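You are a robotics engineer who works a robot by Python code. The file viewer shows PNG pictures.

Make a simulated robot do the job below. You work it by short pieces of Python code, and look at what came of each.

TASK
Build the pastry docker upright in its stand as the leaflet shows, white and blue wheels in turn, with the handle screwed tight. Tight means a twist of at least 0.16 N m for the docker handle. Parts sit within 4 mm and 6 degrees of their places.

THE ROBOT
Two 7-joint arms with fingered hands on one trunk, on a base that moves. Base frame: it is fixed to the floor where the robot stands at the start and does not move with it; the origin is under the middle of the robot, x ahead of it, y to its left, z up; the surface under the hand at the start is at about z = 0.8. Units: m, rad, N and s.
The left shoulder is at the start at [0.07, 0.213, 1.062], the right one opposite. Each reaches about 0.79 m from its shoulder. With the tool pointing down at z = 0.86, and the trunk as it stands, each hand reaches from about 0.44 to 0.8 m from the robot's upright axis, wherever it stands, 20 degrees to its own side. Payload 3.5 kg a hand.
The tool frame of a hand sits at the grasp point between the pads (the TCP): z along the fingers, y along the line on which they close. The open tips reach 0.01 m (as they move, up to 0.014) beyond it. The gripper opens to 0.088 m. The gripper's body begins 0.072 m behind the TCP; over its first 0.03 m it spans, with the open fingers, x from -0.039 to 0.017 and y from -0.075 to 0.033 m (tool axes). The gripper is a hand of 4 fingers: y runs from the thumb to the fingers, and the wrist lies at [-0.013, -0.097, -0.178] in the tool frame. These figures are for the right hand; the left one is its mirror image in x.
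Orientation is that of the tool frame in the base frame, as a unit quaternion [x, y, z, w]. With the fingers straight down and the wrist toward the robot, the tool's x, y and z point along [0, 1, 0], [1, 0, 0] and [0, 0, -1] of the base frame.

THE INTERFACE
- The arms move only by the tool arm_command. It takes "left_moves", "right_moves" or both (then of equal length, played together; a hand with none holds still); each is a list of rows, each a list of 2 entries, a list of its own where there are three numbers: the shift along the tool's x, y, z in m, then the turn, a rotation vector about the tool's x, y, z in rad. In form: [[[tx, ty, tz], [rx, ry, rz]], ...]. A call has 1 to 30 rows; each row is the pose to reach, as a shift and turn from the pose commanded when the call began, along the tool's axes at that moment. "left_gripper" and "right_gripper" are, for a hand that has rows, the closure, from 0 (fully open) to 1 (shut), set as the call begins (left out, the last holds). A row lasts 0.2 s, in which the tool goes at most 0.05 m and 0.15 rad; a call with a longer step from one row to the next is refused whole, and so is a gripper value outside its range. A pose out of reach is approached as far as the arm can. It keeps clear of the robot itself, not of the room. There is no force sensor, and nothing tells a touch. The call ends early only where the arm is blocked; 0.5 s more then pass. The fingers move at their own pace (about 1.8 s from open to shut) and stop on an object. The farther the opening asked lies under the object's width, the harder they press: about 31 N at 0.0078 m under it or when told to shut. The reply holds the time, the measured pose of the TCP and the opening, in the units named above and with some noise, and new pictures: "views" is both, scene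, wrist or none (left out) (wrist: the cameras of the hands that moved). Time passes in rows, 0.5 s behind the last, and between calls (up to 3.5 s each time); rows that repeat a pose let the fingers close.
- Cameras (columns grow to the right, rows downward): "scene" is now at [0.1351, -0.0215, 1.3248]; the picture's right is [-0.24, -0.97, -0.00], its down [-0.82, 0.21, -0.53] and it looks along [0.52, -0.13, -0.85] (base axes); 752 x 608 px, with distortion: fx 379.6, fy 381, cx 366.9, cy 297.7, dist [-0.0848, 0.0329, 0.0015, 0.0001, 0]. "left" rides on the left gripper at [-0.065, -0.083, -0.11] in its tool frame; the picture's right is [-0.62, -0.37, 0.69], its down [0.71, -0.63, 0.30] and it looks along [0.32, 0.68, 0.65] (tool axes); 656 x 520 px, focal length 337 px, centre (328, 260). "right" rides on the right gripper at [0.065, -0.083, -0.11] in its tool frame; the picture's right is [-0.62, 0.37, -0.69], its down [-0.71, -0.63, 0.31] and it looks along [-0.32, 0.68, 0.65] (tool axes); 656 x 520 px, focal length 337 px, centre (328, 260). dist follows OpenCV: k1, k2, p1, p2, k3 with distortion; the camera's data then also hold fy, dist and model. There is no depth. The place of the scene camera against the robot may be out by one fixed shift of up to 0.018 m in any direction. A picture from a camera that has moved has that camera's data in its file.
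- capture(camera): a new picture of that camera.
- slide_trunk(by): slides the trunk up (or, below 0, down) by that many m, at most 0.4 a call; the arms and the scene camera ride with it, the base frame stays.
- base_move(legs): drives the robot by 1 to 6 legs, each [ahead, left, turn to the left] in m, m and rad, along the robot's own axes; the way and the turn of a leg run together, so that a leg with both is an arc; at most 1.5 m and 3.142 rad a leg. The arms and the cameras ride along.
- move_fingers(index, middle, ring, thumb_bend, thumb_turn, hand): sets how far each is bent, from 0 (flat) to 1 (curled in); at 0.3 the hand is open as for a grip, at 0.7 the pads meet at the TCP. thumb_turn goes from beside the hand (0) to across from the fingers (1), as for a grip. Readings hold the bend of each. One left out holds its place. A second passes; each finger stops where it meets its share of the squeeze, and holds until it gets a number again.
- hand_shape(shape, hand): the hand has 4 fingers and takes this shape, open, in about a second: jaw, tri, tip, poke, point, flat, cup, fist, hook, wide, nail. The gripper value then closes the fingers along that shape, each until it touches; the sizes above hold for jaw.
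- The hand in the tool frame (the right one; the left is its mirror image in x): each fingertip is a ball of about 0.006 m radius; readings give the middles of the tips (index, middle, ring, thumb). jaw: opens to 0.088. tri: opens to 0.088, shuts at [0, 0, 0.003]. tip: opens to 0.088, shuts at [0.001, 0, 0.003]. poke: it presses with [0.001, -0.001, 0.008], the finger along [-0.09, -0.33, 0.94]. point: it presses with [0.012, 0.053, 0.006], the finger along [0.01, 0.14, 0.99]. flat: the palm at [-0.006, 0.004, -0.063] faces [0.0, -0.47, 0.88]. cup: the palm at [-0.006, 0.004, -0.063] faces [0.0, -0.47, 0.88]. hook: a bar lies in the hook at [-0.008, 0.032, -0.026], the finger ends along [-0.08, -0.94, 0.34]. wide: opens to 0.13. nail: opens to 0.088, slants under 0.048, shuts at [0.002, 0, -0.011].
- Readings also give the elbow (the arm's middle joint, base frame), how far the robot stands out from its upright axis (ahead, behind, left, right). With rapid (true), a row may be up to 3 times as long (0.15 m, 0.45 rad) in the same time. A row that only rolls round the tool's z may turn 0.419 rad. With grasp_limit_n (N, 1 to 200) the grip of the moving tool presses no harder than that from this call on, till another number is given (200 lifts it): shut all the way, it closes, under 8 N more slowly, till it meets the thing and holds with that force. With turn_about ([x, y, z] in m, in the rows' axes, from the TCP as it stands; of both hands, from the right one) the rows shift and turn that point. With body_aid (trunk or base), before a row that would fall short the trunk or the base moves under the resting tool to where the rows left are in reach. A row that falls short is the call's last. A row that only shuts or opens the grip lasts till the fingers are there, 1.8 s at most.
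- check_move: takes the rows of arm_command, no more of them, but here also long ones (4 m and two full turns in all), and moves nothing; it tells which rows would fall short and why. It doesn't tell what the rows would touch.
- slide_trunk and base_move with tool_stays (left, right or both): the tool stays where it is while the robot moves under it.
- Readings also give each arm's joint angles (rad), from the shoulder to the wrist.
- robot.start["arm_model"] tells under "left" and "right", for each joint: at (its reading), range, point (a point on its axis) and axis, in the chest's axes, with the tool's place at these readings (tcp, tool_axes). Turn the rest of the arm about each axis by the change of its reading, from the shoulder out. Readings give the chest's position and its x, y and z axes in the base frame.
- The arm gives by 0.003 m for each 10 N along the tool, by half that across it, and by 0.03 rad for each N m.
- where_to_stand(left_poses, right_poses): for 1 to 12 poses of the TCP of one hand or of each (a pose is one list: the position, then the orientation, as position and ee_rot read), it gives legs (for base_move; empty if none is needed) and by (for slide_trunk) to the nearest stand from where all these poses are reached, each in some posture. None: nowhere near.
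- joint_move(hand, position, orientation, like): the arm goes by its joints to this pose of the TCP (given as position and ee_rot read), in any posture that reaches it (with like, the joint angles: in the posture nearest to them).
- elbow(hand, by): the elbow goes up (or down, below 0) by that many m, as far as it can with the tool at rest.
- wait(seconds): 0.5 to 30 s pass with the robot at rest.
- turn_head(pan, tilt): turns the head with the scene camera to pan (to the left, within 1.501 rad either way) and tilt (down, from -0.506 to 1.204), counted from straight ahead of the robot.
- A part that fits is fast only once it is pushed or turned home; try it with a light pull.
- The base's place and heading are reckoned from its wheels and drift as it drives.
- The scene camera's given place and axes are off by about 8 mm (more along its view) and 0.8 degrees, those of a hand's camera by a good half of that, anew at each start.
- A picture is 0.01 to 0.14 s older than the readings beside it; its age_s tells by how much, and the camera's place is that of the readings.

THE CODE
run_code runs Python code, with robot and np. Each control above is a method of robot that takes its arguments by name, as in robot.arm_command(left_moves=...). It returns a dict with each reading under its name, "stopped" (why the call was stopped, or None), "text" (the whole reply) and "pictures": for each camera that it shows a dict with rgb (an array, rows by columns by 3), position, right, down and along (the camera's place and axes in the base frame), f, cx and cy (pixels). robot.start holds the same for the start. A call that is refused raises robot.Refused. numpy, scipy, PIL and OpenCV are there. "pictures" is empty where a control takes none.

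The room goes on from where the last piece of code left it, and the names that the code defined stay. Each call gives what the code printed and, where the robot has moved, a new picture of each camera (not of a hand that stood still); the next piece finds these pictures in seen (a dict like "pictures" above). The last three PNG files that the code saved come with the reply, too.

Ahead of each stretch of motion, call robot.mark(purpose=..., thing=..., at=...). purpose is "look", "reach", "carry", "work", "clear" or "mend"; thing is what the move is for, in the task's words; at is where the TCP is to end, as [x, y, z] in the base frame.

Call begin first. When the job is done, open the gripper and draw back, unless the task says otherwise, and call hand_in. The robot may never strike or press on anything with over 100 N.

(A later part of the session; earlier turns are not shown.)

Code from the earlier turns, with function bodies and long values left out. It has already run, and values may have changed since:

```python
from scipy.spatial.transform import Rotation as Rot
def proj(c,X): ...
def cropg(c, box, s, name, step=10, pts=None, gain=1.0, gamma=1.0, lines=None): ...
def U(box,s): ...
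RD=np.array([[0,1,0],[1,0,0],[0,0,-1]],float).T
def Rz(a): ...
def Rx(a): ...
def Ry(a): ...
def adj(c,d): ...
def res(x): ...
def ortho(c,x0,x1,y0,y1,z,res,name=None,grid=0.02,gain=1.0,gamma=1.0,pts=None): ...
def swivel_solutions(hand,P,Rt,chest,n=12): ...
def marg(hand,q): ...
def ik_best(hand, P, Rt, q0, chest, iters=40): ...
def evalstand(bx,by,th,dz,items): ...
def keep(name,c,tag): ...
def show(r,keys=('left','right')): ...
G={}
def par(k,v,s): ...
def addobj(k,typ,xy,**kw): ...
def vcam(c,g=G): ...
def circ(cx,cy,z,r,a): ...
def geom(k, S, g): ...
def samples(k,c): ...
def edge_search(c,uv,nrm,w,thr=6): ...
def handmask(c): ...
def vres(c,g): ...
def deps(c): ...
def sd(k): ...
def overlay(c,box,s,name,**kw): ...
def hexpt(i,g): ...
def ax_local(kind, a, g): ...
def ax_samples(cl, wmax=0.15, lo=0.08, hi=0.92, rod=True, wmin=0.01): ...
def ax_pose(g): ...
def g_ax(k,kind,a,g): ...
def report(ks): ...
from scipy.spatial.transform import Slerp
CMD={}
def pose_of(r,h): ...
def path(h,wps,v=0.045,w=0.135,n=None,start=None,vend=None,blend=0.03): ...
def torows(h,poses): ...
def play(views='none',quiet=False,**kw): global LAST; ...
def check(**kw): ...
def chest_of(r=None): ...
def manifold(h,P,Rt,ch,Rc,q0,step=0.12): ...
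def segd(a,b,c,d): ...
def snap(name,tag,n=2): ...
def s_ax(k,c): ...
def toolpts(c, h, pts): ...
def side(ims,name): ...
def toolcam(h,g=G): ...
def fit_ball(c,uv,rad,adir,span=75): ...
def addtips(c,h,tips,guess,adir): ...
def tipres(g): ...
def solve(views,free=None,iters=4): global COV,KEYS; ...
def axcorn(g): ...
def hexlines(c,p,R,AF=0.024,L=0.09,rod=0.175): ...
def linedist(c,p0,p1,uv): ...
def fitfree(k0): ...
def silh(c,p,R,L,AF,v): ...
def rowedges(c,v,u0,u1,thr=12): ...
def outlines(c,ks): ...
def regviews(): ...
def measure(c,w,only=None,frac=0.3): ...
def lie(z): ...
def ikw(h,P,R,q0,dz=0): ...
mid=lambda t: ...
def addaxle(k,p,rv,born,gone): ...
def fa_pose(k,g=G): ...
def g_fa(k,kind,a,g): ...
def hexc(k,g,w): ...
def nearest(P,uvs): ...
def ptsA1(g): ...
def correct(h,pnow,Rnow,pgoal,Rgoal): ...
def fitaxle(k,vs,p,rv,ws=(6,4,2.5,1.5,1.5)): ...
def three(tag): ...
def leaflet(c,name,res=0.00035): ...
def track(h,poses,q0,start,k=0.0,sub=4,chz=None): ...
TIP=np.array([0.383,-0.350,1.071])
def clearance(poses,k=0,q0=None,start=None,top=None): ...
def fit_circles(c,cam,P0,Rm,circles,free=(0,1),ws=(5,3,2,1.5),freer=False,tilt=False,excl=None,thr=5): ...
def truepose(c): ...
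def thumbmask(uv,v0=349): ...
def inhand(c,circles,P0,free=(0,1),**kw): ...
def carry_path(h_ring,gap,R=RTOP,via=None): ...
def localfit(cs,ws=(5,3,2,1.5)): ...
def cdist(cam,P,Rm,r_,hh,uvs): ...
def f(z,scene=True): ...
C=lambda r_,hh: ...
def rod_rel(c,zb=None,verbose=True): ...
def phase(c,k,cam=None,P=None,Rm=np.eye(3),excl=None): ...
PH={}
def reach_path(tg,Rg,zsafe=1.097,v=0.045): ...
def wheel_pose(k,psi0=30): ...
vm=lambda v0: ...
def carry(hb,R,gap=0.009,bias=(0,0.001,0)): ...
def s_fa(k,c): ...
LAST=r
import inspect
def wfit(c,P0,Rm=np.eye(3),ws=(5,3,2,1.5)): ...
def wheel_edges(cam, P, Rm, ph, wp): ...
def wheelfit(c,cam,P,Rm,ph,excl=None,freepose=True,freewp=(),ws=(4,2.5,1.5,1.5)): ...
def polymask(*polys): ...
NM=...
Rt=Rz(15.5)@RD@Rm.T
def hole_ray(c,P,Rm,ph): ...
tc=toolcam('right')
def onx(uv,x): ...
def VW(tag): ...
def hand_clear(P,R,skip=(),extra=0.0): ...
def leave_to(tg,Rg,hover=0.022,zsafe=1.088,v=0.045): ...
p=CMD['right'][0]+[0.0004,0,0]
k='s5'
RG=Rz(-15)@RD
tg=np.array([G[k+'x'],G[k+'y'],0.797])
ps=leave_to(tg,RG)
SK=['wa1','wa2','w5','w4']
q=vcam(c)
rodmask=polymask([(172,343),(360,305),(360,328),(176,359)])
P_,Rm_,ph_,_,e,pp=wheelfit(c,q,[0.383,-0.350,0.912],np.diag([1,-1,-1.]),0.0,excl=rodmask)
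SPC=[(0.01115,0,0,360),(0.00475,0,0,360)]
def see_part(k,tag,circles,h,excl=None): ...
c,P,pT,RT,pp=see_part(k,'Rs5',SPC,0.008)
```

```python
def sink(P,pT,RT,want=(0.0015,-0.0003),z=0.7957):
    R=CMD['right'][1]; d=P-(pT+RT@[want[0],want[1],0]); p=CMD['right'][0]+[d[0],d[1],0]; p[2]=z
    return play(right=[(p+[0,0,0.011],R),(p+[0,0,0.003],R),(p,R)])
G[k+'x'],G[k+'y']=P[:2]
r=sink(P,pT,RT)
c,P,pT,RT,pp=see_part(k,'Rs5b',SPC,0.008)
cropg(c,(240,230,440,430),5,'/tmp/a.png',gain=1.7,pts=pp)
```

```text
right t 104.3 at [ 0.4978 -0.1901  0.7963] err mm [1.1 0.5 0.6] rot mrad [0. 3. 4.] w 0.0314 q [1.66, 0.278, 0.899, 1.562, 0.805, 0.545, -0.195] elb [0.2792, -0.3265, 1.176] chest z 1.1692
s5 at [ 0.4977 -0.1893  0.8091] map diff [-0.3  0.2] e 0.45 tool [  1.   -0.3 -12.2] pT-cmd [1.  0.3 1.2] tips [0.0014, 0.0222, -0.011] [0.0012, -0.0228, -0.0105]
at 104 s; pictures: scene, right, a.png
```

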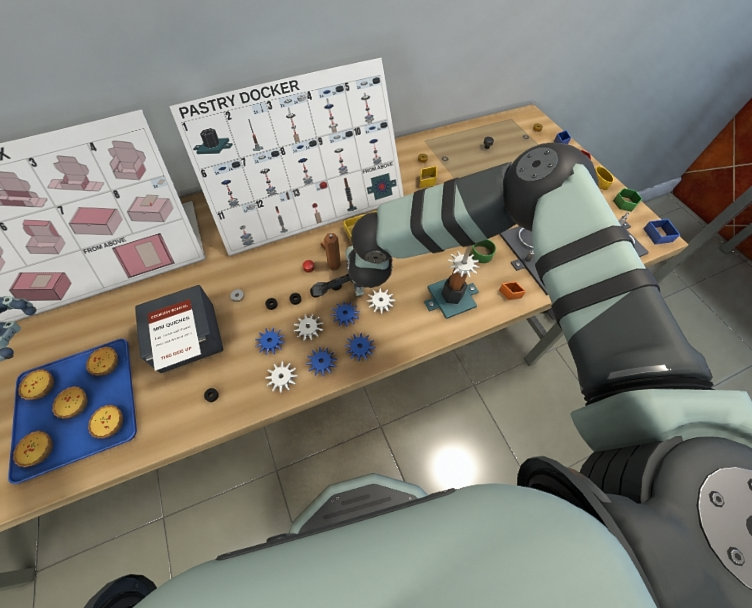

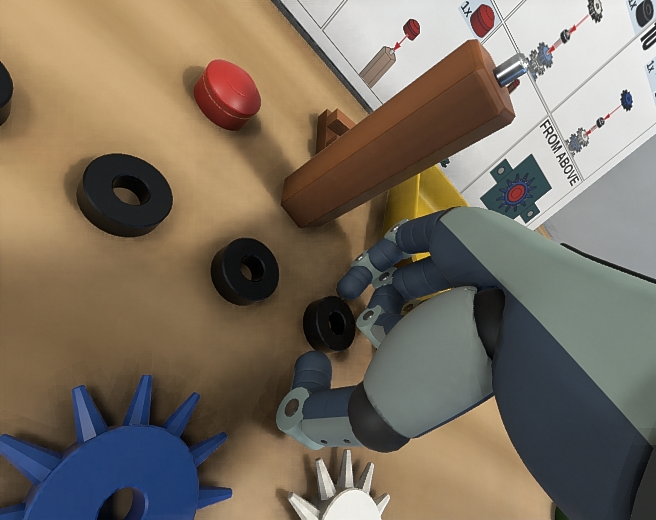

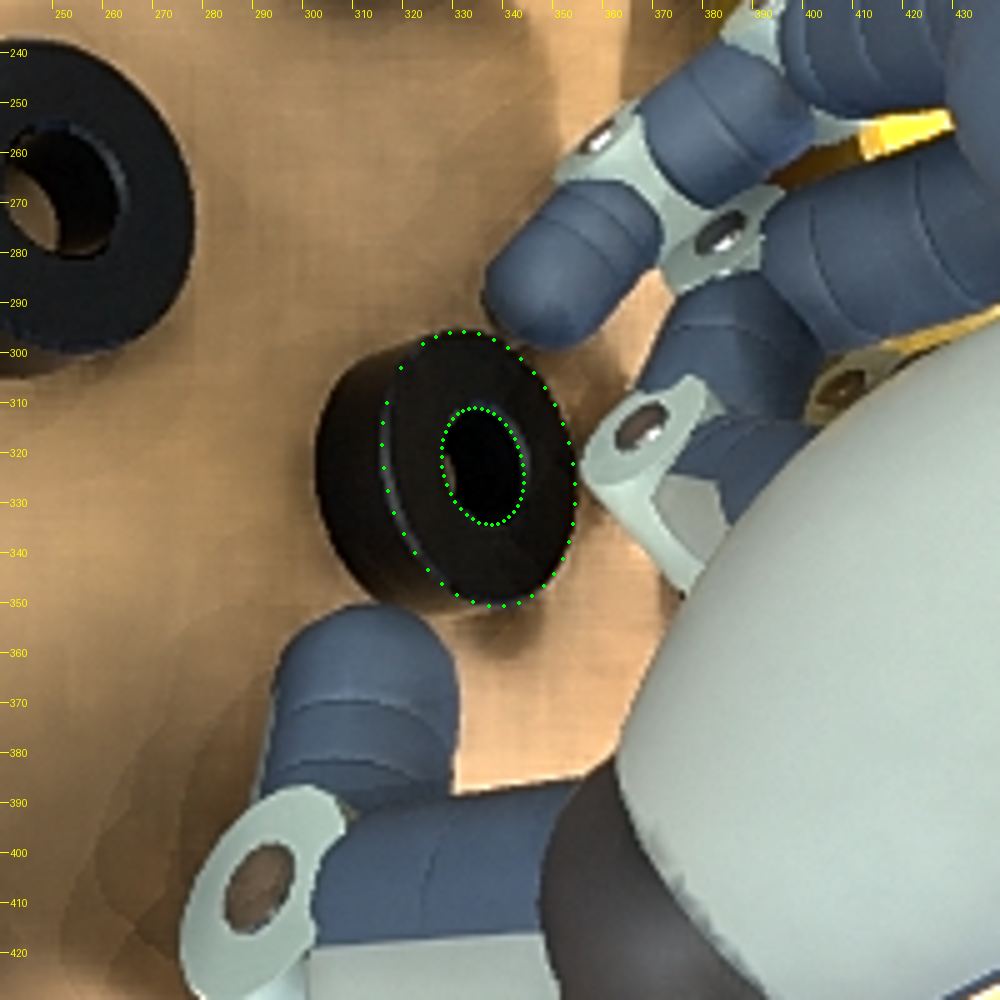

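```python
p0,R_=CMD['right']
robot.mark(purpose='carry',thing='spacer',at=[0.383,-0.350,1.06])
r=play(right=[(p0,R_)]*4+[(p0+[0,0,0.005],R_),(p0+[0,0,0.013],R_)],right_gripper=0.785,grasp_limit_n=4)
print(r['right_fingertips'])
c=snap('right','Rs5c',2)
SPC2=[(0.01115,0,-200,20),(0.00475,0,0,360),(0.01115,0.008,-130,30)]
SM=polymask([(332,262),(400,230),(450,300),(450,440),(270,440),(296,350),(318,338),(338,350),(338,370),(360,370),(354,325),(356,304),(334,300)])
P,Rm,rad,e,pp=inhand(c,SPC2,[0.0015,0,-0.012],free=(0,1,2),tilt=True,excl=SM); print(P,Rot.from_matrix(Rm).as_rotvec(degrees=True),e)
cropg(c,(240,230,440,430),5,'/tmp/a.png',gain=1.9,pts=pp)
```

```text
right t 106.6 at [ 0.4979 -0.1906  0.8085] err mm [ 1.2  0.  -0.2] rot mrad [2. 4. 4.] w 0.0181 q [1.688, 0.283, 0.909, 1.58, 0.827, 0.529, -0.185] elb [0.2766, -0.3315, 1.1853] chest z 1.1692
[[0.0011, 0.0141, -0.0099], [-0.007, -0.0025, -0.0426], [-0.0207, -0.0049, -0.048], [0.0014, -0.0172, -0.011]]
[ 0.0016 -0.0024 -0.0132] [6.3024 2.2654 0.0552] 0.2954231686794806
at 107 s; pictures: scene, right, a.png
```

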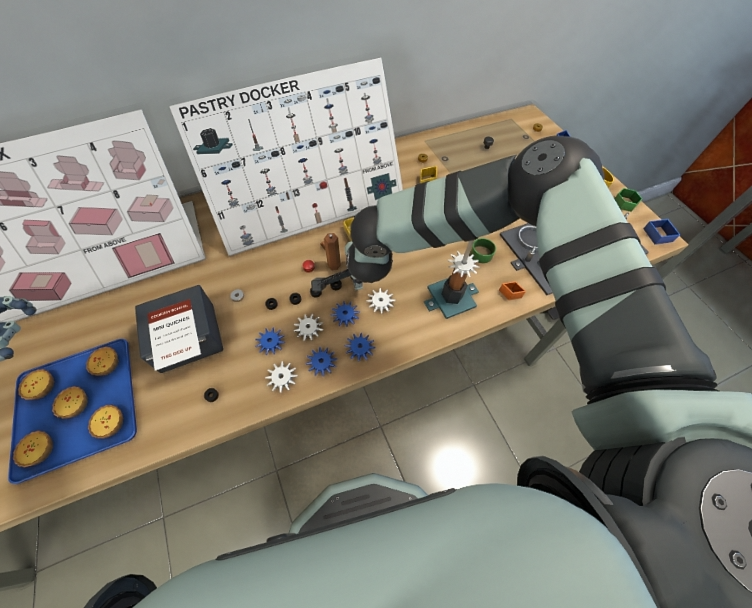

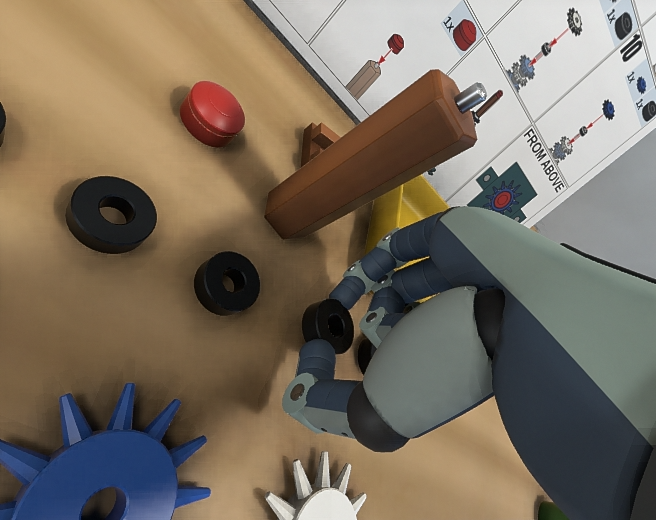

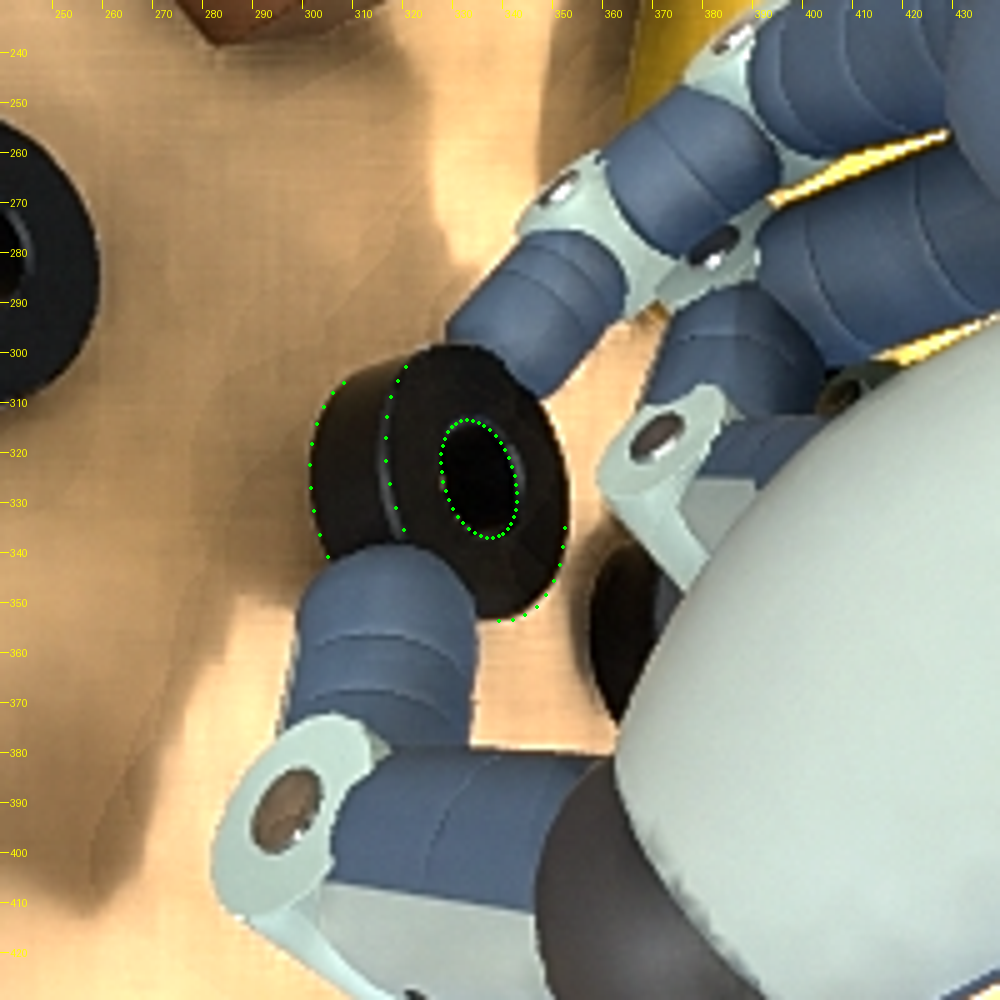

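```python
r=robot.wait(seconds=1.0); LAST=r; print(r['time_s'],r['right_fingertips'],r['right_gripper_width'])
c=snap('right','Rs5d',2)
SM=polymask([(327,296),(345,260),(400,230),(450,300),(450,440),(270,440),(294,350),(305,338),(322,335),(336,346),(339,358),(356,372),(354,325),(356,310),(345,311),(336,299)])
P,Rm,rad,e,pp=inhand(VW('Rs5c'),SPC2,[0.0015,-0.002,-0.013],free=(0,1,2),tilt=True,excl=SM); print(P,Rot.from_matrix(Rm).as_rotvec(degrees=True),e)
P,Rm,rad,e,pp=inhand(c,SPC2,P,free=(0,1,2),tilt=True,excl=SM); print(P,Rot.from_matrix(Rm).as_rotvec(degrees=True),e)
cropg(c,(270,260,400,390),7,'/tmp/a.png',gain=2.2,pts=pp)
```

```text
107.6 [[0.0013, 0.0135, -0.0102], [-0.0067, -0.0039, -0.0414], [-0.021, -0.0051, -0.0476], [0.0014, -0.0172, -0.011]] 0.0179
[ 0.0015 -0.0023 -0.0132] [ 6.2828  2.2392 -0.026 ] 0.326006990311133
[ 0.0014 -0.0022 -0.0131] [ 4.9957  2.3294 -0.0325] 0.2563559578272455
at 108 s; pictures: scene, a.png
```

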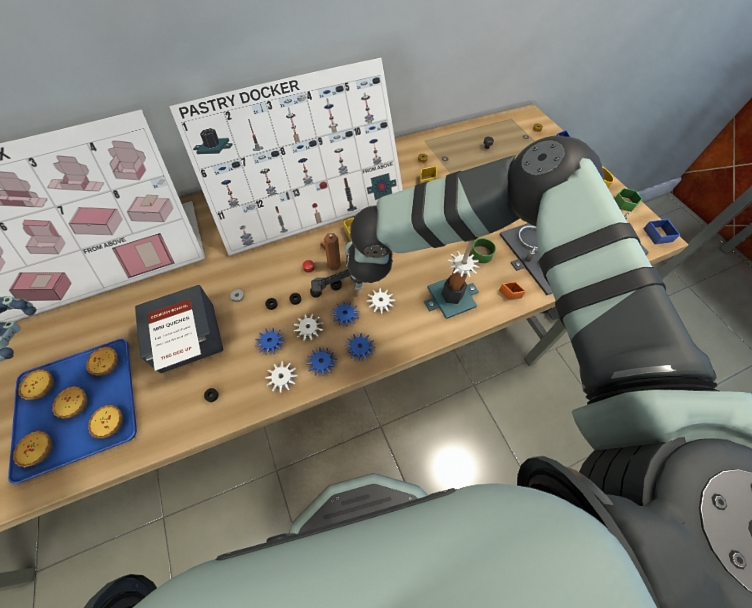

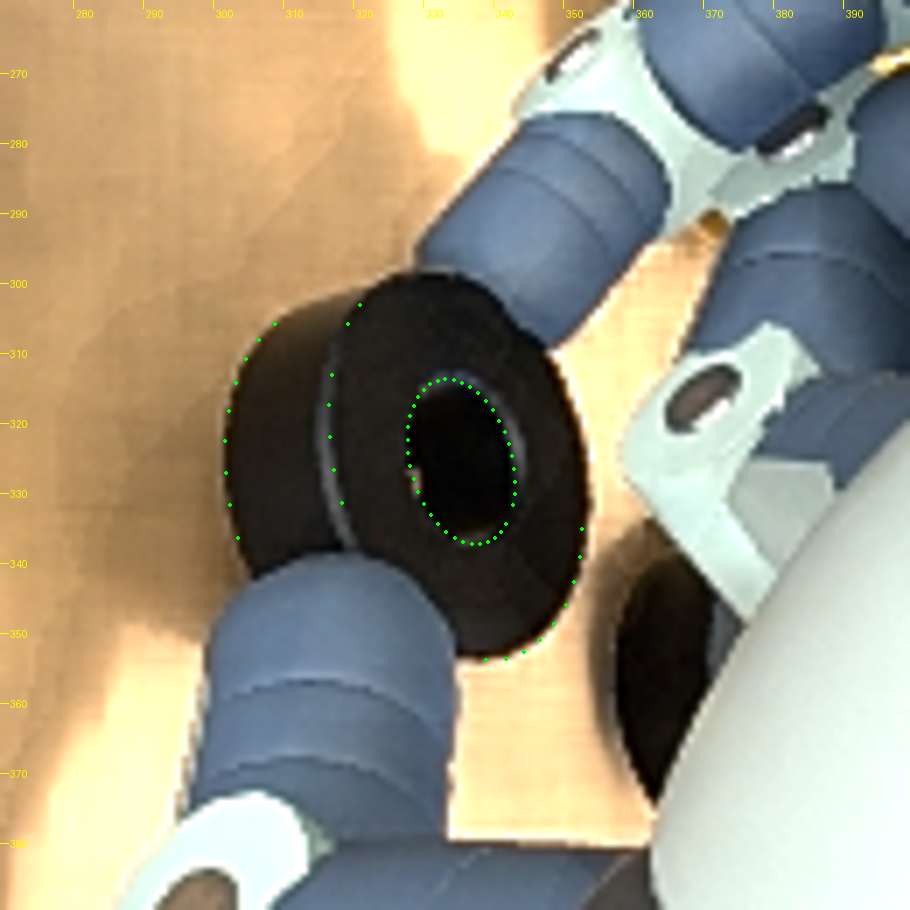

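```python
for t_ in ('Rs5b','Rs5d'):
    for circ in (SPC2,[(0.01115,0.0004,150,350),(0.0047,0.0002,0,360),(0.01115,0.0076,-130,30)]):
        P_,Rm_,rad,e,pp=inhand(VW(t_),circ,[0.0012,-0.001,-0.0125],free=(0,1,2),tilt=True,excl=SM); print(t_,P_,Rot.from_matrix(Rm_).as_rotvec(degrees=True),e)
a=np.radians(np.arange(0,360,30)); print(np.c_[np.degrees(a),proj(tc,np.c_[0.011*np.cos(a),0.011*np.sin(a),-0.012+0*a])].round())
```

```text
Rs5b [ 0.0016 -0.0011 -0.0132] [3.958  2.0471 0.002 ] 0.21483424543533453
Rs5b [ 0.0026 -0.0023 -0.0146] [2.1125 0.8882 0.0061] 0.22692167331420002
Rs5d [ 0.0014 -0.0023 -0.0131] [4.9957 2.334  0.0071] 0.25584356500302863
Rs5d [ 0.0023 -0.0033 -0.0145] [ 4.7544  0.9365 -0.0712] 0.4356912846329376
[[  0. 321. 306.]
 [ 30. 328. 299.]
 [ 60. 338. 298.]
 [ 90. 347. 305.]
 [120. 353. 316.]
 [150. 356. 329.]
 [180. 354. 341.]
 [210. 347. 349.]
 [240. 338. 351.]
 [270. 328. 345.]
 [300. 320. 333.]
 [330. 318. 319.]]
at 108 s; pictures: none, as the robot has not moved
```

```python
def held(c,kind,H):
    """pose of the held part in the tool frame: H = dict(P,Rm,ph); returns new H with hb (bottom of the hole)"""
    ft=np.array(LAST['right_fingertips']); ym=(ft[0,1]+ft[3,1])/2; o=tc['position']
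    if kind=='wheel':
        P1,Rm1,ph1,_,e,pp=wheelfit(c,tc,H['P'],H['Rm'],H['ph'],excl=NM); th=0.0095
        P2=o+(P1-o)*(ym-o[1])/(P1[1]-o[1])
    else:
        P1,Rm1,rad,e,pp=inhand(c,SPC2,H['P']+[0.0006,-0.0008,-0.001],free=(0,1,2),tilt=True,excl=SM); ph1=0; th=0.008
        P1=P1-[0.0006,-0.0008,-0.001]; Rm1=Rot.from_rotvec(Rot.from_matrix(Rm1).as_rotvec()-np.radians([4,2,0])).as_matrix()
        P2=o+(P1-o)*(ym+0.0002-o[1])/(P1[1]-o[1])
    P2=0.75*P2+0.25*P1
    print(' held',np.round(1000*P2,1),'raw',np.round(1000*P1,1),'tilt',np.round(Rot.from_matrix(Rm1).as_rotvec(degrees=True)[:2],1),'ph',round(np.degrees(ph1),1),'e',round(e,2),'tips y',ft[0,1],ft[3,1])
    return dict(P=P2,Rm=Rm1,ph=ph1,hb=P2+Rm1[:,2]*th,pp=pp,e=e)
def at_tip(kind,H,tag):
    c=snap('right',tag,2); c['skip']=tuple(SK); H=held(c,kind,H); localfit([c]); pT,RT=truepose(c)
    d=pT+RT@H['hb']-TIP; ax=RT@H['Rm'][:,2]
    print(' hole bottom - TIP',np.round(1000*d,1),'axis deg',np.round(np.degrees(ax[:2]),1),'pT-cmd',np.round(1000*(pT-CMD['right'][0]),1))
    cropg(c,(150,230,430,440),4,'/tmp/a.png',gain=1.4,pts=H['pp'],lines=[proj(vcam(c),np.array([TIP,TIP-[0,0,0.12]]))])
    return c,H,d
def carry2(hb,R,gap=0.006,bias=(0.0005,-0.0005,-0.001),v=0.045):
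    p0,R0_=CMD['right']; end=TIP+[0,0,gap]-R@hb+bias; d=end-p0; d[2]=0; L=np.linalg.norm(d); u=d/L
    a=np.array([p0[0],p0[1],0.92 if L>0.22 else 0.97]); m=p0+u*min(0.3*L,L-0.12); m[2]=1.02
    b=end-u*0.085; b[2]=end[2]+0.014
    Ps=np.array([a]+([m] if L>0.22 else [])+[b,end+[0,0,0.014]])
    s=np.r_[0,np.cumsum(np.linalg.norm(np.diff(Ps,axis=0),axis=1))]; s=np.clip(s/(s[-1]-0.02),0,1); sl=Slerp([0,1],Rot.from_matrix([R0_,R]))
    ps=path('right',[(Ps[i],sl(s[i]).as_matrix()) for i in range(len(Ps))],v=v,blend=0.025)
    return ps[:-1]+[(end+[0,0,0.011],R),(end+[0,0,0.003],R),(end,R)]
SK.append('s5')
H=held(c,'spacer',dict(P=np.array([0.001,-0.0015,-0.012])))
Rt=Rz(12)@RD
ps=carry2(H['hb'],Rt); print(len(ps),clearance(ps,k=0.3)[0]); print(np.round([p for p,_ in ps],3))
```

```text
held [  0.9  -1.6 -12.2] raw [  0.8  -1.5 -12.1] tilt [1.  0.3] ph 0.0 e 0.26 tips y 0.0135 -0.0172
13 min arm-axle 0.111, end q [ 2.48  1.16  1.    2.05  1.1  -0.1  -1.  ] elbow [ 0.06 -0.5   1.27] margin 0.35 err 0.0002
[[ 0.497 -0.191  0.834]
 [ 0.497 -0.191  0.876]
 [ 0.497 -0.191  0.918]
 [ 0.496 -0.191  0.96 ]
 [ 0.484 -0.209  0.994]
 [ 0.467 -0.233  1.025]
 [ 0.451 -0.257  1.055]
 [ 0.433 -0.282  1.083]
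 [ 0.409 -0.317  1.086]
 [ 0.393 -0.341  1.086]
 [ 0.385 -0.351  1.083]
 [ 0.385 -0.351  1.075]
 [ 0.385 -0.351  1.072]]
at 108 s; pictures: none, as the robot has not moved
```

```python
r=play(right=ps)
c,H,d=at_tip('spacer',H,'Ts5a')
```

```text
right t 110.5 at [ 0.3859 -0.353   1.0716] err mm [ 0.5 -1.9 -0.2] rot mrad [-1. -2. -1.] w 0.0181 q [2.443, 1.187, 1.061, 2.056, 1.131, -0.094, -1.011] elb [0.0598, -0.5043, 1.2628] chest z 1.1699
 held [  1.1  -1.6 -12.5] raw [  0.8  -1.3 -12.2] tilt [0.6 0.8] ph 0.0 e 0.3 tips y 0.0135 -0.0172
Traceback (most recent call last):
  File "code104", line 15, in at_tip
    c=snap('right',tag,2); c['skip']=tuple(SK); H=held(c,kind,H); localfit([c]); pT,RT=truepose(c)
                                                                  ~~~~~~~~^^^^^
  File "code60", line 9, in localfit
    for c in cs: measure(c,w,frac=0.2)
                 ~~~~~~~^^^^^^^^^^^^^^
  File "code35", line 16, in measure
    X=geom(k,S,G)
  File "code11", line 38, in geom
    if t in('sp','wa'): return circ(cx,cy,zt+g[t+'H']*(kind==1),g[t+'R'],a)
                               ~~~~^^^^^^^^^^^^^^^^^^^^^^^^^^^^^^^^^^^^^^^^
TypeError: 'list' object is not callable
at 111 s; pictures: scene, right
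```

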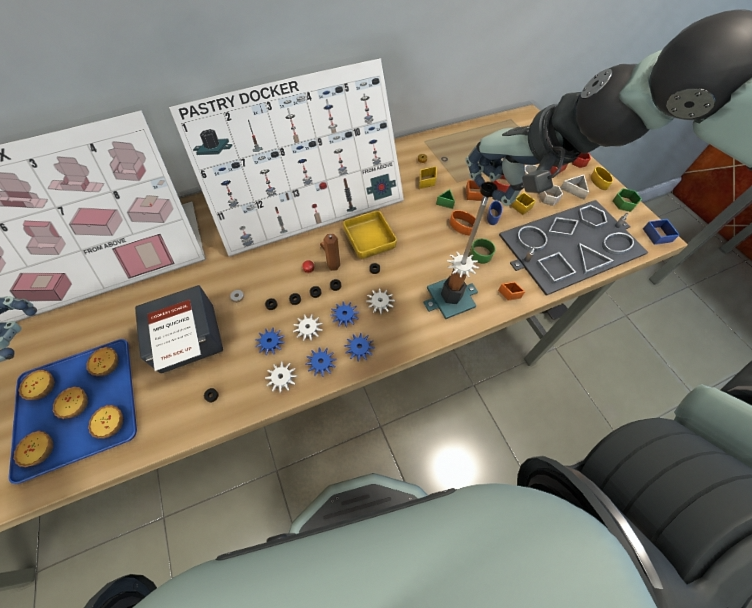

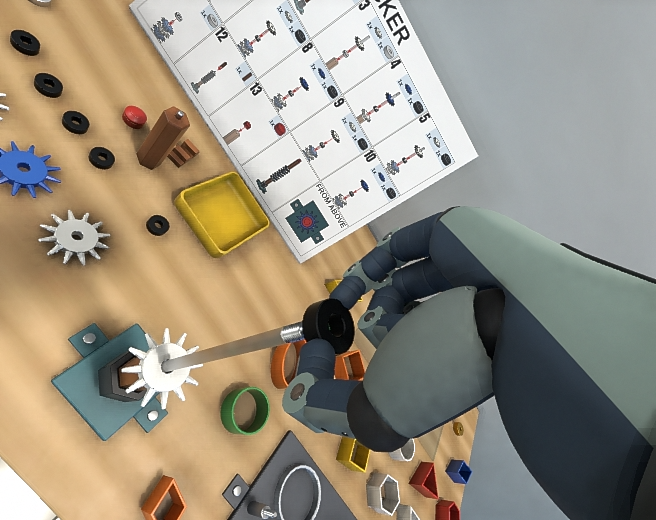

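```python
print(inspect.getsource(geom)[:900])
def circ(cx,cy,z,r,a):
    a=np.asarray(a,float); return np.c_[cx+r*np.cos(a),cy+r*np.sin(a),z+0*a]
c,H,d=at_tip('spacer',H,'Ts5a')
print(rod_rel(c)[:2])
```

```text
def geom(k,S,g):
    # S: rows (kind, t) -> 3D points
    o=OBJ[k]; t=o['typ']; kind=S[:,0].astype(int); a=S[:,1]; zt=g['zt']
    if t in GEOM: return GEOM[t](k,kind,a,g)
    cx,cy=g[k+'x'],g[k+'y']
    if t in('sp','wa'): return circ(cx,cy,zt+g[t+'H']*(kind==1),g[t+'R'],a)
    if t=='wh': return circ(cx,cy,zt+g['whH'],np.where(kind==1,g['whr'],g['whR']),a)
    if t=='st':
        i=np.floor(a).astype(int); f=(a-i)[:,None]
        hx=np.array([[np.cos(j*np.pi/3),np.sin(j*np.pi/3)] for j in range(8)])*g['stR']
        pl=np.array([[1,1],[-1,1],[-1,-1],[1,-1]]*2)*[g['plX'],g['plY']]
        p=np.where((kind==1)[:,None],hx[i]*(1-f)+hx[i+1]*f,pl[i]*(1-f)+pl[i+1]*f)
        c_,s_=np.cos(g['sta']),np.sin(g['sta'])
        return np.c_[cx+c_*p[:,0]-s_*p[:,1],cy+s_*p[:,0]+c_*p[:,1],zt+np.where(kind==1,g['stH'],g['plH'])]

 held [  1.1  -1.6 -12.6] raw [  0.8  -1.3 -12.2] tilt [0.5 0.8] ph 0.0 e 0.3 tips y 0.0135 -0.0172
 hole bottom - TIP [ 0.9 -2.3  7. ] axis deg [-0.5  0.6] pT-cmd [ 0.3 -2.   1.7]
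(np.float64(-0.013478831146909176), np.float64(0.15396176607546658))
at 111 s; pictures: a.png
```

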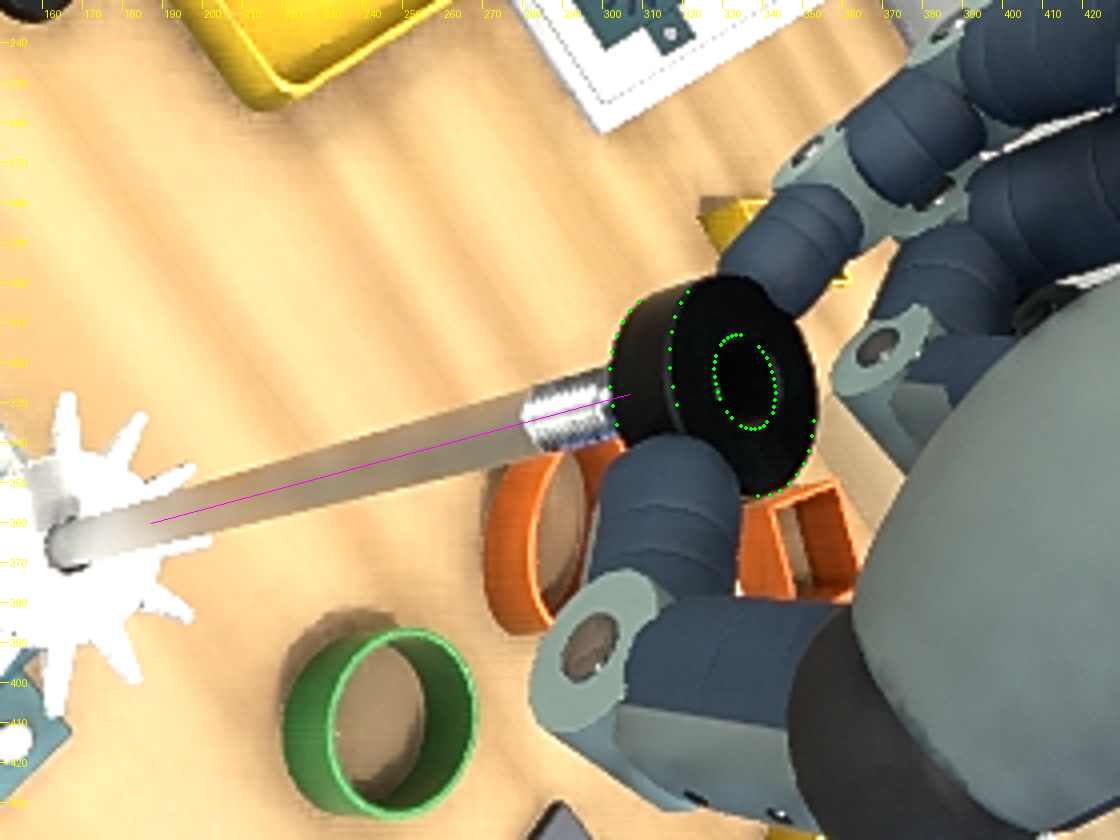

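```python
def align(kind,H,d,tag,tol=0.0011):
    for i in range(3):
        if np.linalg.norm(d[:2])<tol: return H,d,True
        p,R=CMD['right']; p=p-[0.85*d[0],0.85*d[1],max(0,d[2]-0.0035)]
        play(right=[(p,R)])
        c,H,d=at_tip(kind,H,tag+str(i))
    return H,d,np.linalg.norm(d[:2])<tol
def thread_on(H,d,depth=-0.018):
    p,R=CMD['right']; p=p-[0.7*d[0],0.7*d[1],0]
    total=d[2]+(H['hb'][2]-depth)
    zs=[max(d[2]-0.002,0.002),d[2]+0.001,d[2]+0.004,d[2]+0.009,total]
    return play(right=[(p-[0,0,z],R) for z in zs])
H,d,ok=align('spacer',H,d,'Ts5b')
if ok:
    r=thread_on(H,d)
    c,H,d=at_tip('spacer',H,'Ts5c')
```

```text
right t 111.1 at [ 0.3848 -0.3515  1.0689] err mm [ 0.2 -2.4  0.7] rot mrad [-4. -2. -2.] w 0.0181 q [2.438, 1.189, 1.059, 2.07, 1.126, -0.082, -1.0] elb [0.0604, -0.5028, 1.2643] chest z 1.1699
 held [  1.   -1.7 -12.6] raw [  1.   -1.7 -12.7] tilt [1.1 0.7] ph 0.0 e 0.34 tips y 0.0135 -0.0172
 hole bottom - TIP [-0.3  0.2  3.8] axis deg [-1.1  0.3] pT-cmd [ 0.1 -1.4  2. ]
right t 112.3 at [ 0.3858 -0.349   1.0523] err mm [1.  0.3 1.3] rot mrad [-4. -2. -1.] w 0.0181 q [2.407, 1.203, 1.037, 2.096, 1.089, -0.04, -1.002] elb [0.0542, -0.5082, 1.2547] chest z 1.1699
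 held [  0.9  -1.5 -12.6] raw [  0.6  -1.1 -12.1] tilt [ 0.9 -0.1] ph 0.0 e 0.31 tips y 0.0135 -0.0172
 hole bottom - TIP [ -1.1   1.5 -14.1] axis deg [-0.7 -0.4] pT-cmd [-1.1  0.2  1.3]
at 112 s; pictures: scene, right, a.png
```

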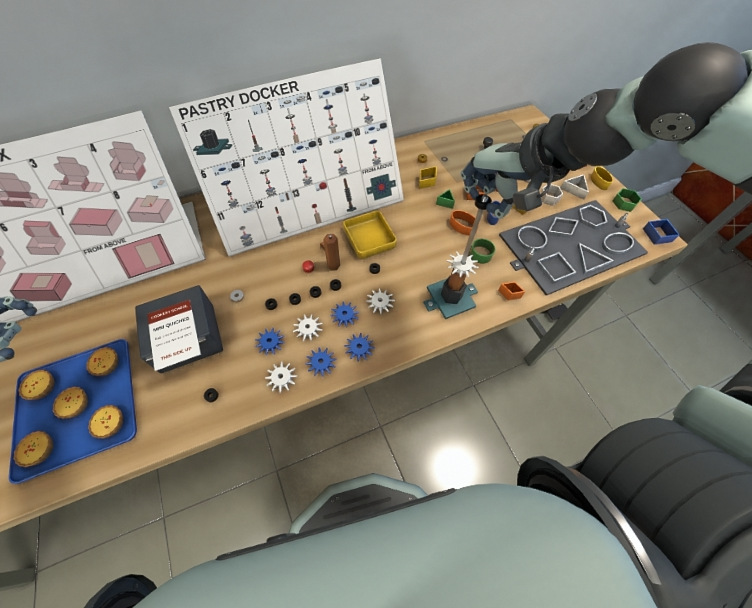

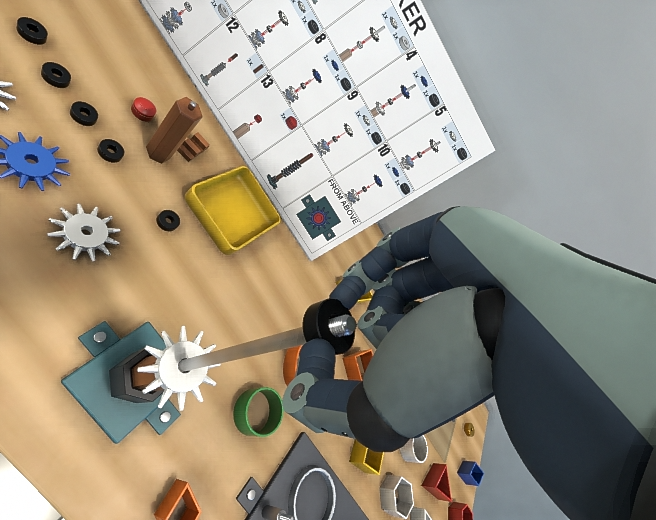

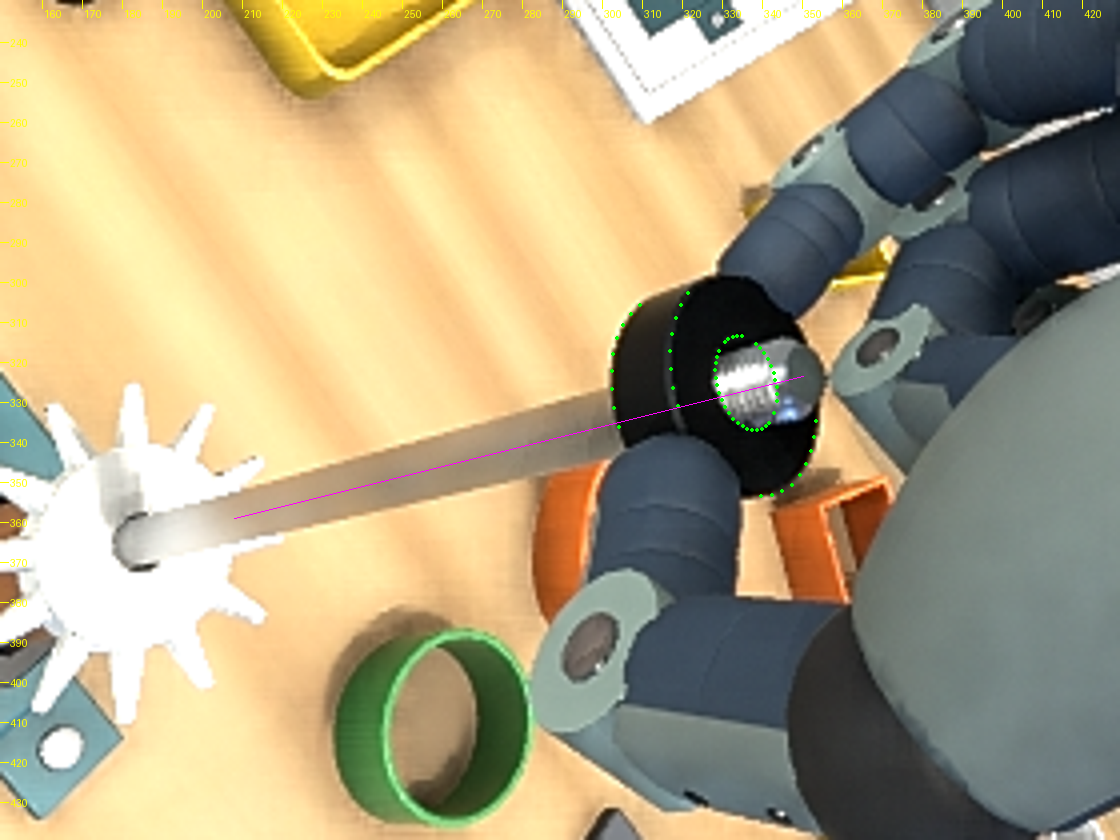

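```python
def plan_wheel(k,psis):
    for psi0 in psis:
        psi=PH[k]+15; psi+=30*round((psi0-psi)/30); tg=np.array([G[k+'x'],G[k+'y'],0.797]); R=Rz(psi)@RD
        ps=leave_to(tg,R); print(k,round(psi,1),len(ps),clearance(ps,k=0.3)[0],hand_clear(tg,R,skip=SK+[k],extra=0.008))
    return tg,R,ps
def see_wheel(k,tag):
    c=snap('right',tag,2); c['skip']=tuple(SK+[k]); localfit([c]); pT,RT=truepose(c); q=vcam(c)
    ex=polymask([(340,268),(360,240),(400,200),(460,300),(450,470),(265,470),(272,410),(282,372),(305,364),(328,378),(330,398),(360,385),(372,345),(354,325),(356,300),(342,292)])
    P,Rm,ph,_,e,pp=wheelfit(c,q,[G[k+'x'],G[k+'y'],G['zt']+0.0102],np.diag([1,-1,-1.]),-np.radians(PH[k]),excl=ex,freepose=False)
    PH[k]=-np.degrees(ph); psi=np.degrees(np.arctan2(RT[1,1],RT[0,1])); dps=(PH[k]+15-psi+15)%30-15
    print(k,'at',P,'map diff',np.round(1000*(P[:2]-[G[k+'x'],G[k+'y']]),1),'e',round(e,2),'phase',round(PH[k],1),'yaw err',round(dps,1),'tool',np.round(1000*RT.T@(P-pT),1),'pT-cmd',np.round(1000*(pT-CMD['right'][0]),1))
    G[k+'x'],G[k+'y']=P[:2]
    cropg(c,(200,220,440,460),4,'/tmp/a.png',gain=1.4,pts=pp)
    return c,P,pT,RT,dps
k='b3'; tg,RG,ps=plan_wheel(k,(18,))
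robot.mark(purpose='clear',thing='spacer',at=[0.385,-0.350,1.096])
r=play(right=[CMD['right']],right_gripper=0.45)
robot.mark(purpose='reach',thing='blue wheel',at=list(map(float,tg)))
r=play(right=ps)
c,P,pT,RT,dps=see_wheel(k,'Rb3')
```

```text
b3 18.0 12 min arm-axle 0.142, end q [ 1.69  0.53  0.9   2.18  0.59  0.78 -0.7 ] elbow [ 0.24 -0.4   1.18] margin 0.14 err 0.0002 ('b4', np.float64(10.2))
right t 113.9 at [ 0.386  -0.349   1.0527] err mm [1.2 0.3 1.7] rot mrad [-4. -2. -2.] w 0.0483 q [2.407, 1.203, 1.037, 2.094, 1.089, -0.04, -1.002] elb [0.0542, -0.5082, 1.2547] chest z 1.1699
right t 116.7 at [ 0.3509 -0.1394  0.8207] err mm [-2.2  0.6  1.7] rot mrad [ 1.  4. -3.] w 0.0482 q [1.695, 0.539, 0.909, 2.197, 0.609, 0.796, -0.679] elb [0.2444, -0.3959, 1.1847] chest z 1.1708
b3 at [ 0.3519 -0.1393  0.8113] map diff [-1.2  0.7] e 0.18 phase 3.0 yaw err 0.4 tool [-0.5  0.3 10.1] pT-cmd [-1.6  1.1  2.4]
at 117 s; pictures: scene, right, a.png
```

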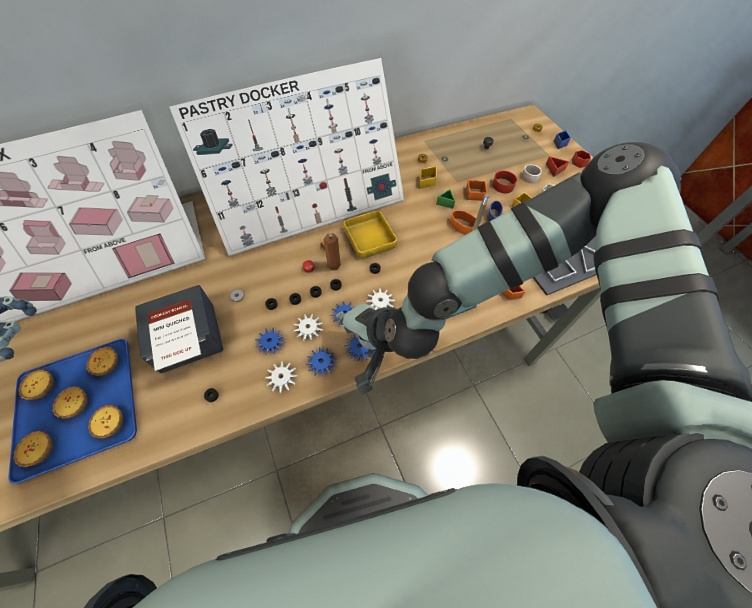

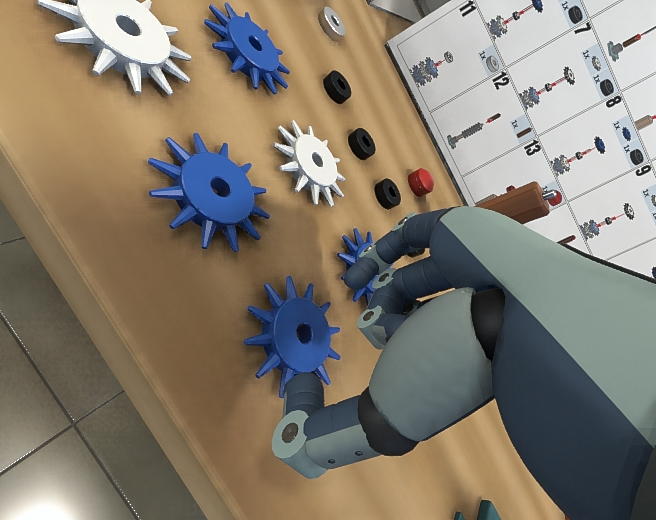

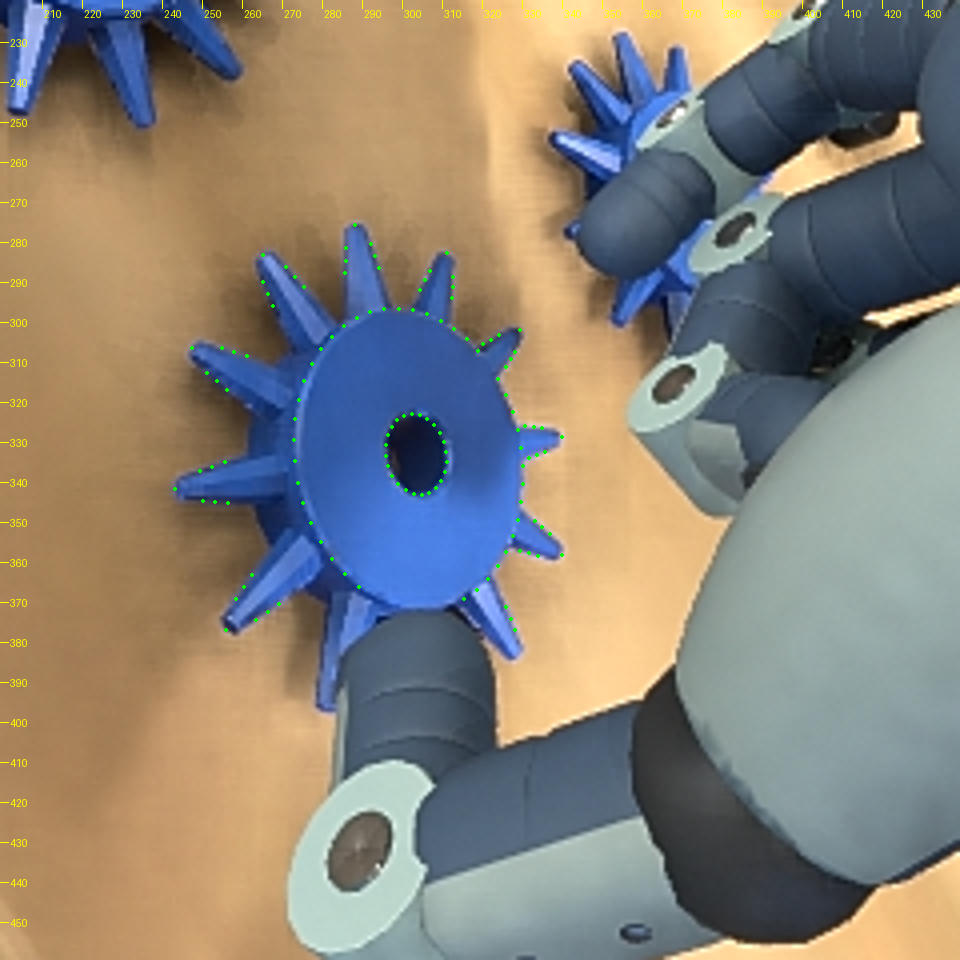

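```python
def sink(P,pT,RT,want=(0.0015,-0.0003),z=0.7957,dps=0):
    R=Rz(dps)@CMD['right'][1]; d=P-(pT+RT@[want[0],want[1],0]); p=CMD['right'][0]+[d[0],d[1],0]; p[2]=z
    return play(right=[(p+[0,0,0.012],R),(p+[0,0,0.003],R),(p,R)])
def grip_lift(cl,lim=4,hold=3):
    p0,R_=CMD['right']
    r=play(right=[(p0,R_)]*hold+[(p0+[0,0,0.005],R_),(p0+[0,0,0.013],R_)],right_gripper=cl,grasp_limit_n=lim)
    return r
r=sink(P,pT,RT,want=(0.0004,0),z=0.7952,dps=dps)
c,P,pT,RT,dps=see_wheel(k,'Rb3b')
t_=RT.T@(P-pT)
if abs(t_[0]-0.0004)<0.002 and abs(t_[1])<0.0025 and pT[2]<0.7978:
    robot.mark(purpose='carry',thing='blue wheel',at=[0.383,-0.350,1.06])
    r=grip_lift(0.635)
    c=snap('right','Rb3c',2); H=held(c,'wheel',dict(P=np.array([0.001,0.0005,-0.0125]),Rm=Ry(2),ph=np.radians(15)))
    cropg(c,(240,220,440,440),4,'/tmp/b.png',gain=1.4,pts=H['pp'])
```

```text
right t 117.5 at [ 0.352  -0.1391  0.796 ] err mm [-1.6  1.7  0.8] rot mrad [-0.  3. -3.] w 0.0483 q [1.607, 0.548, 0.888, 2.133, 0.492, 0.817, -0.819] elb [0.2415, -0.3978, 1.1612] chest z 1.1736
b3 at [ 0.3519 -0.1392  0.8113] map diff [-0.   0.1] e 0.28 phase 2.9 yaw err -0.2 tool [  0.8  -1.5 -13.9] pT-cmd [-0.2  1.3  2.2]
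right t 119.0 at [ 0.3529 -0.1406  0.8099] err mm [-0.7  0.2  1.7] rot mrad [-0.  3. -3.] w 0.0373 q [1.646, 0.552, 0.902, 2.159, 0.546, 0.801, -0.766] elb [0.2412, -0.4001, 1.176] chest z 1.1735
 held [  0.5  -1.  -11.8] raw [  0.4  -1.  -11.7] tilt [-3.6  3.5] ph 14.5 e 0.21 tips y 0.0236 -0.0256
at 119 s; pictures: scene, right, a.png, b.png
```

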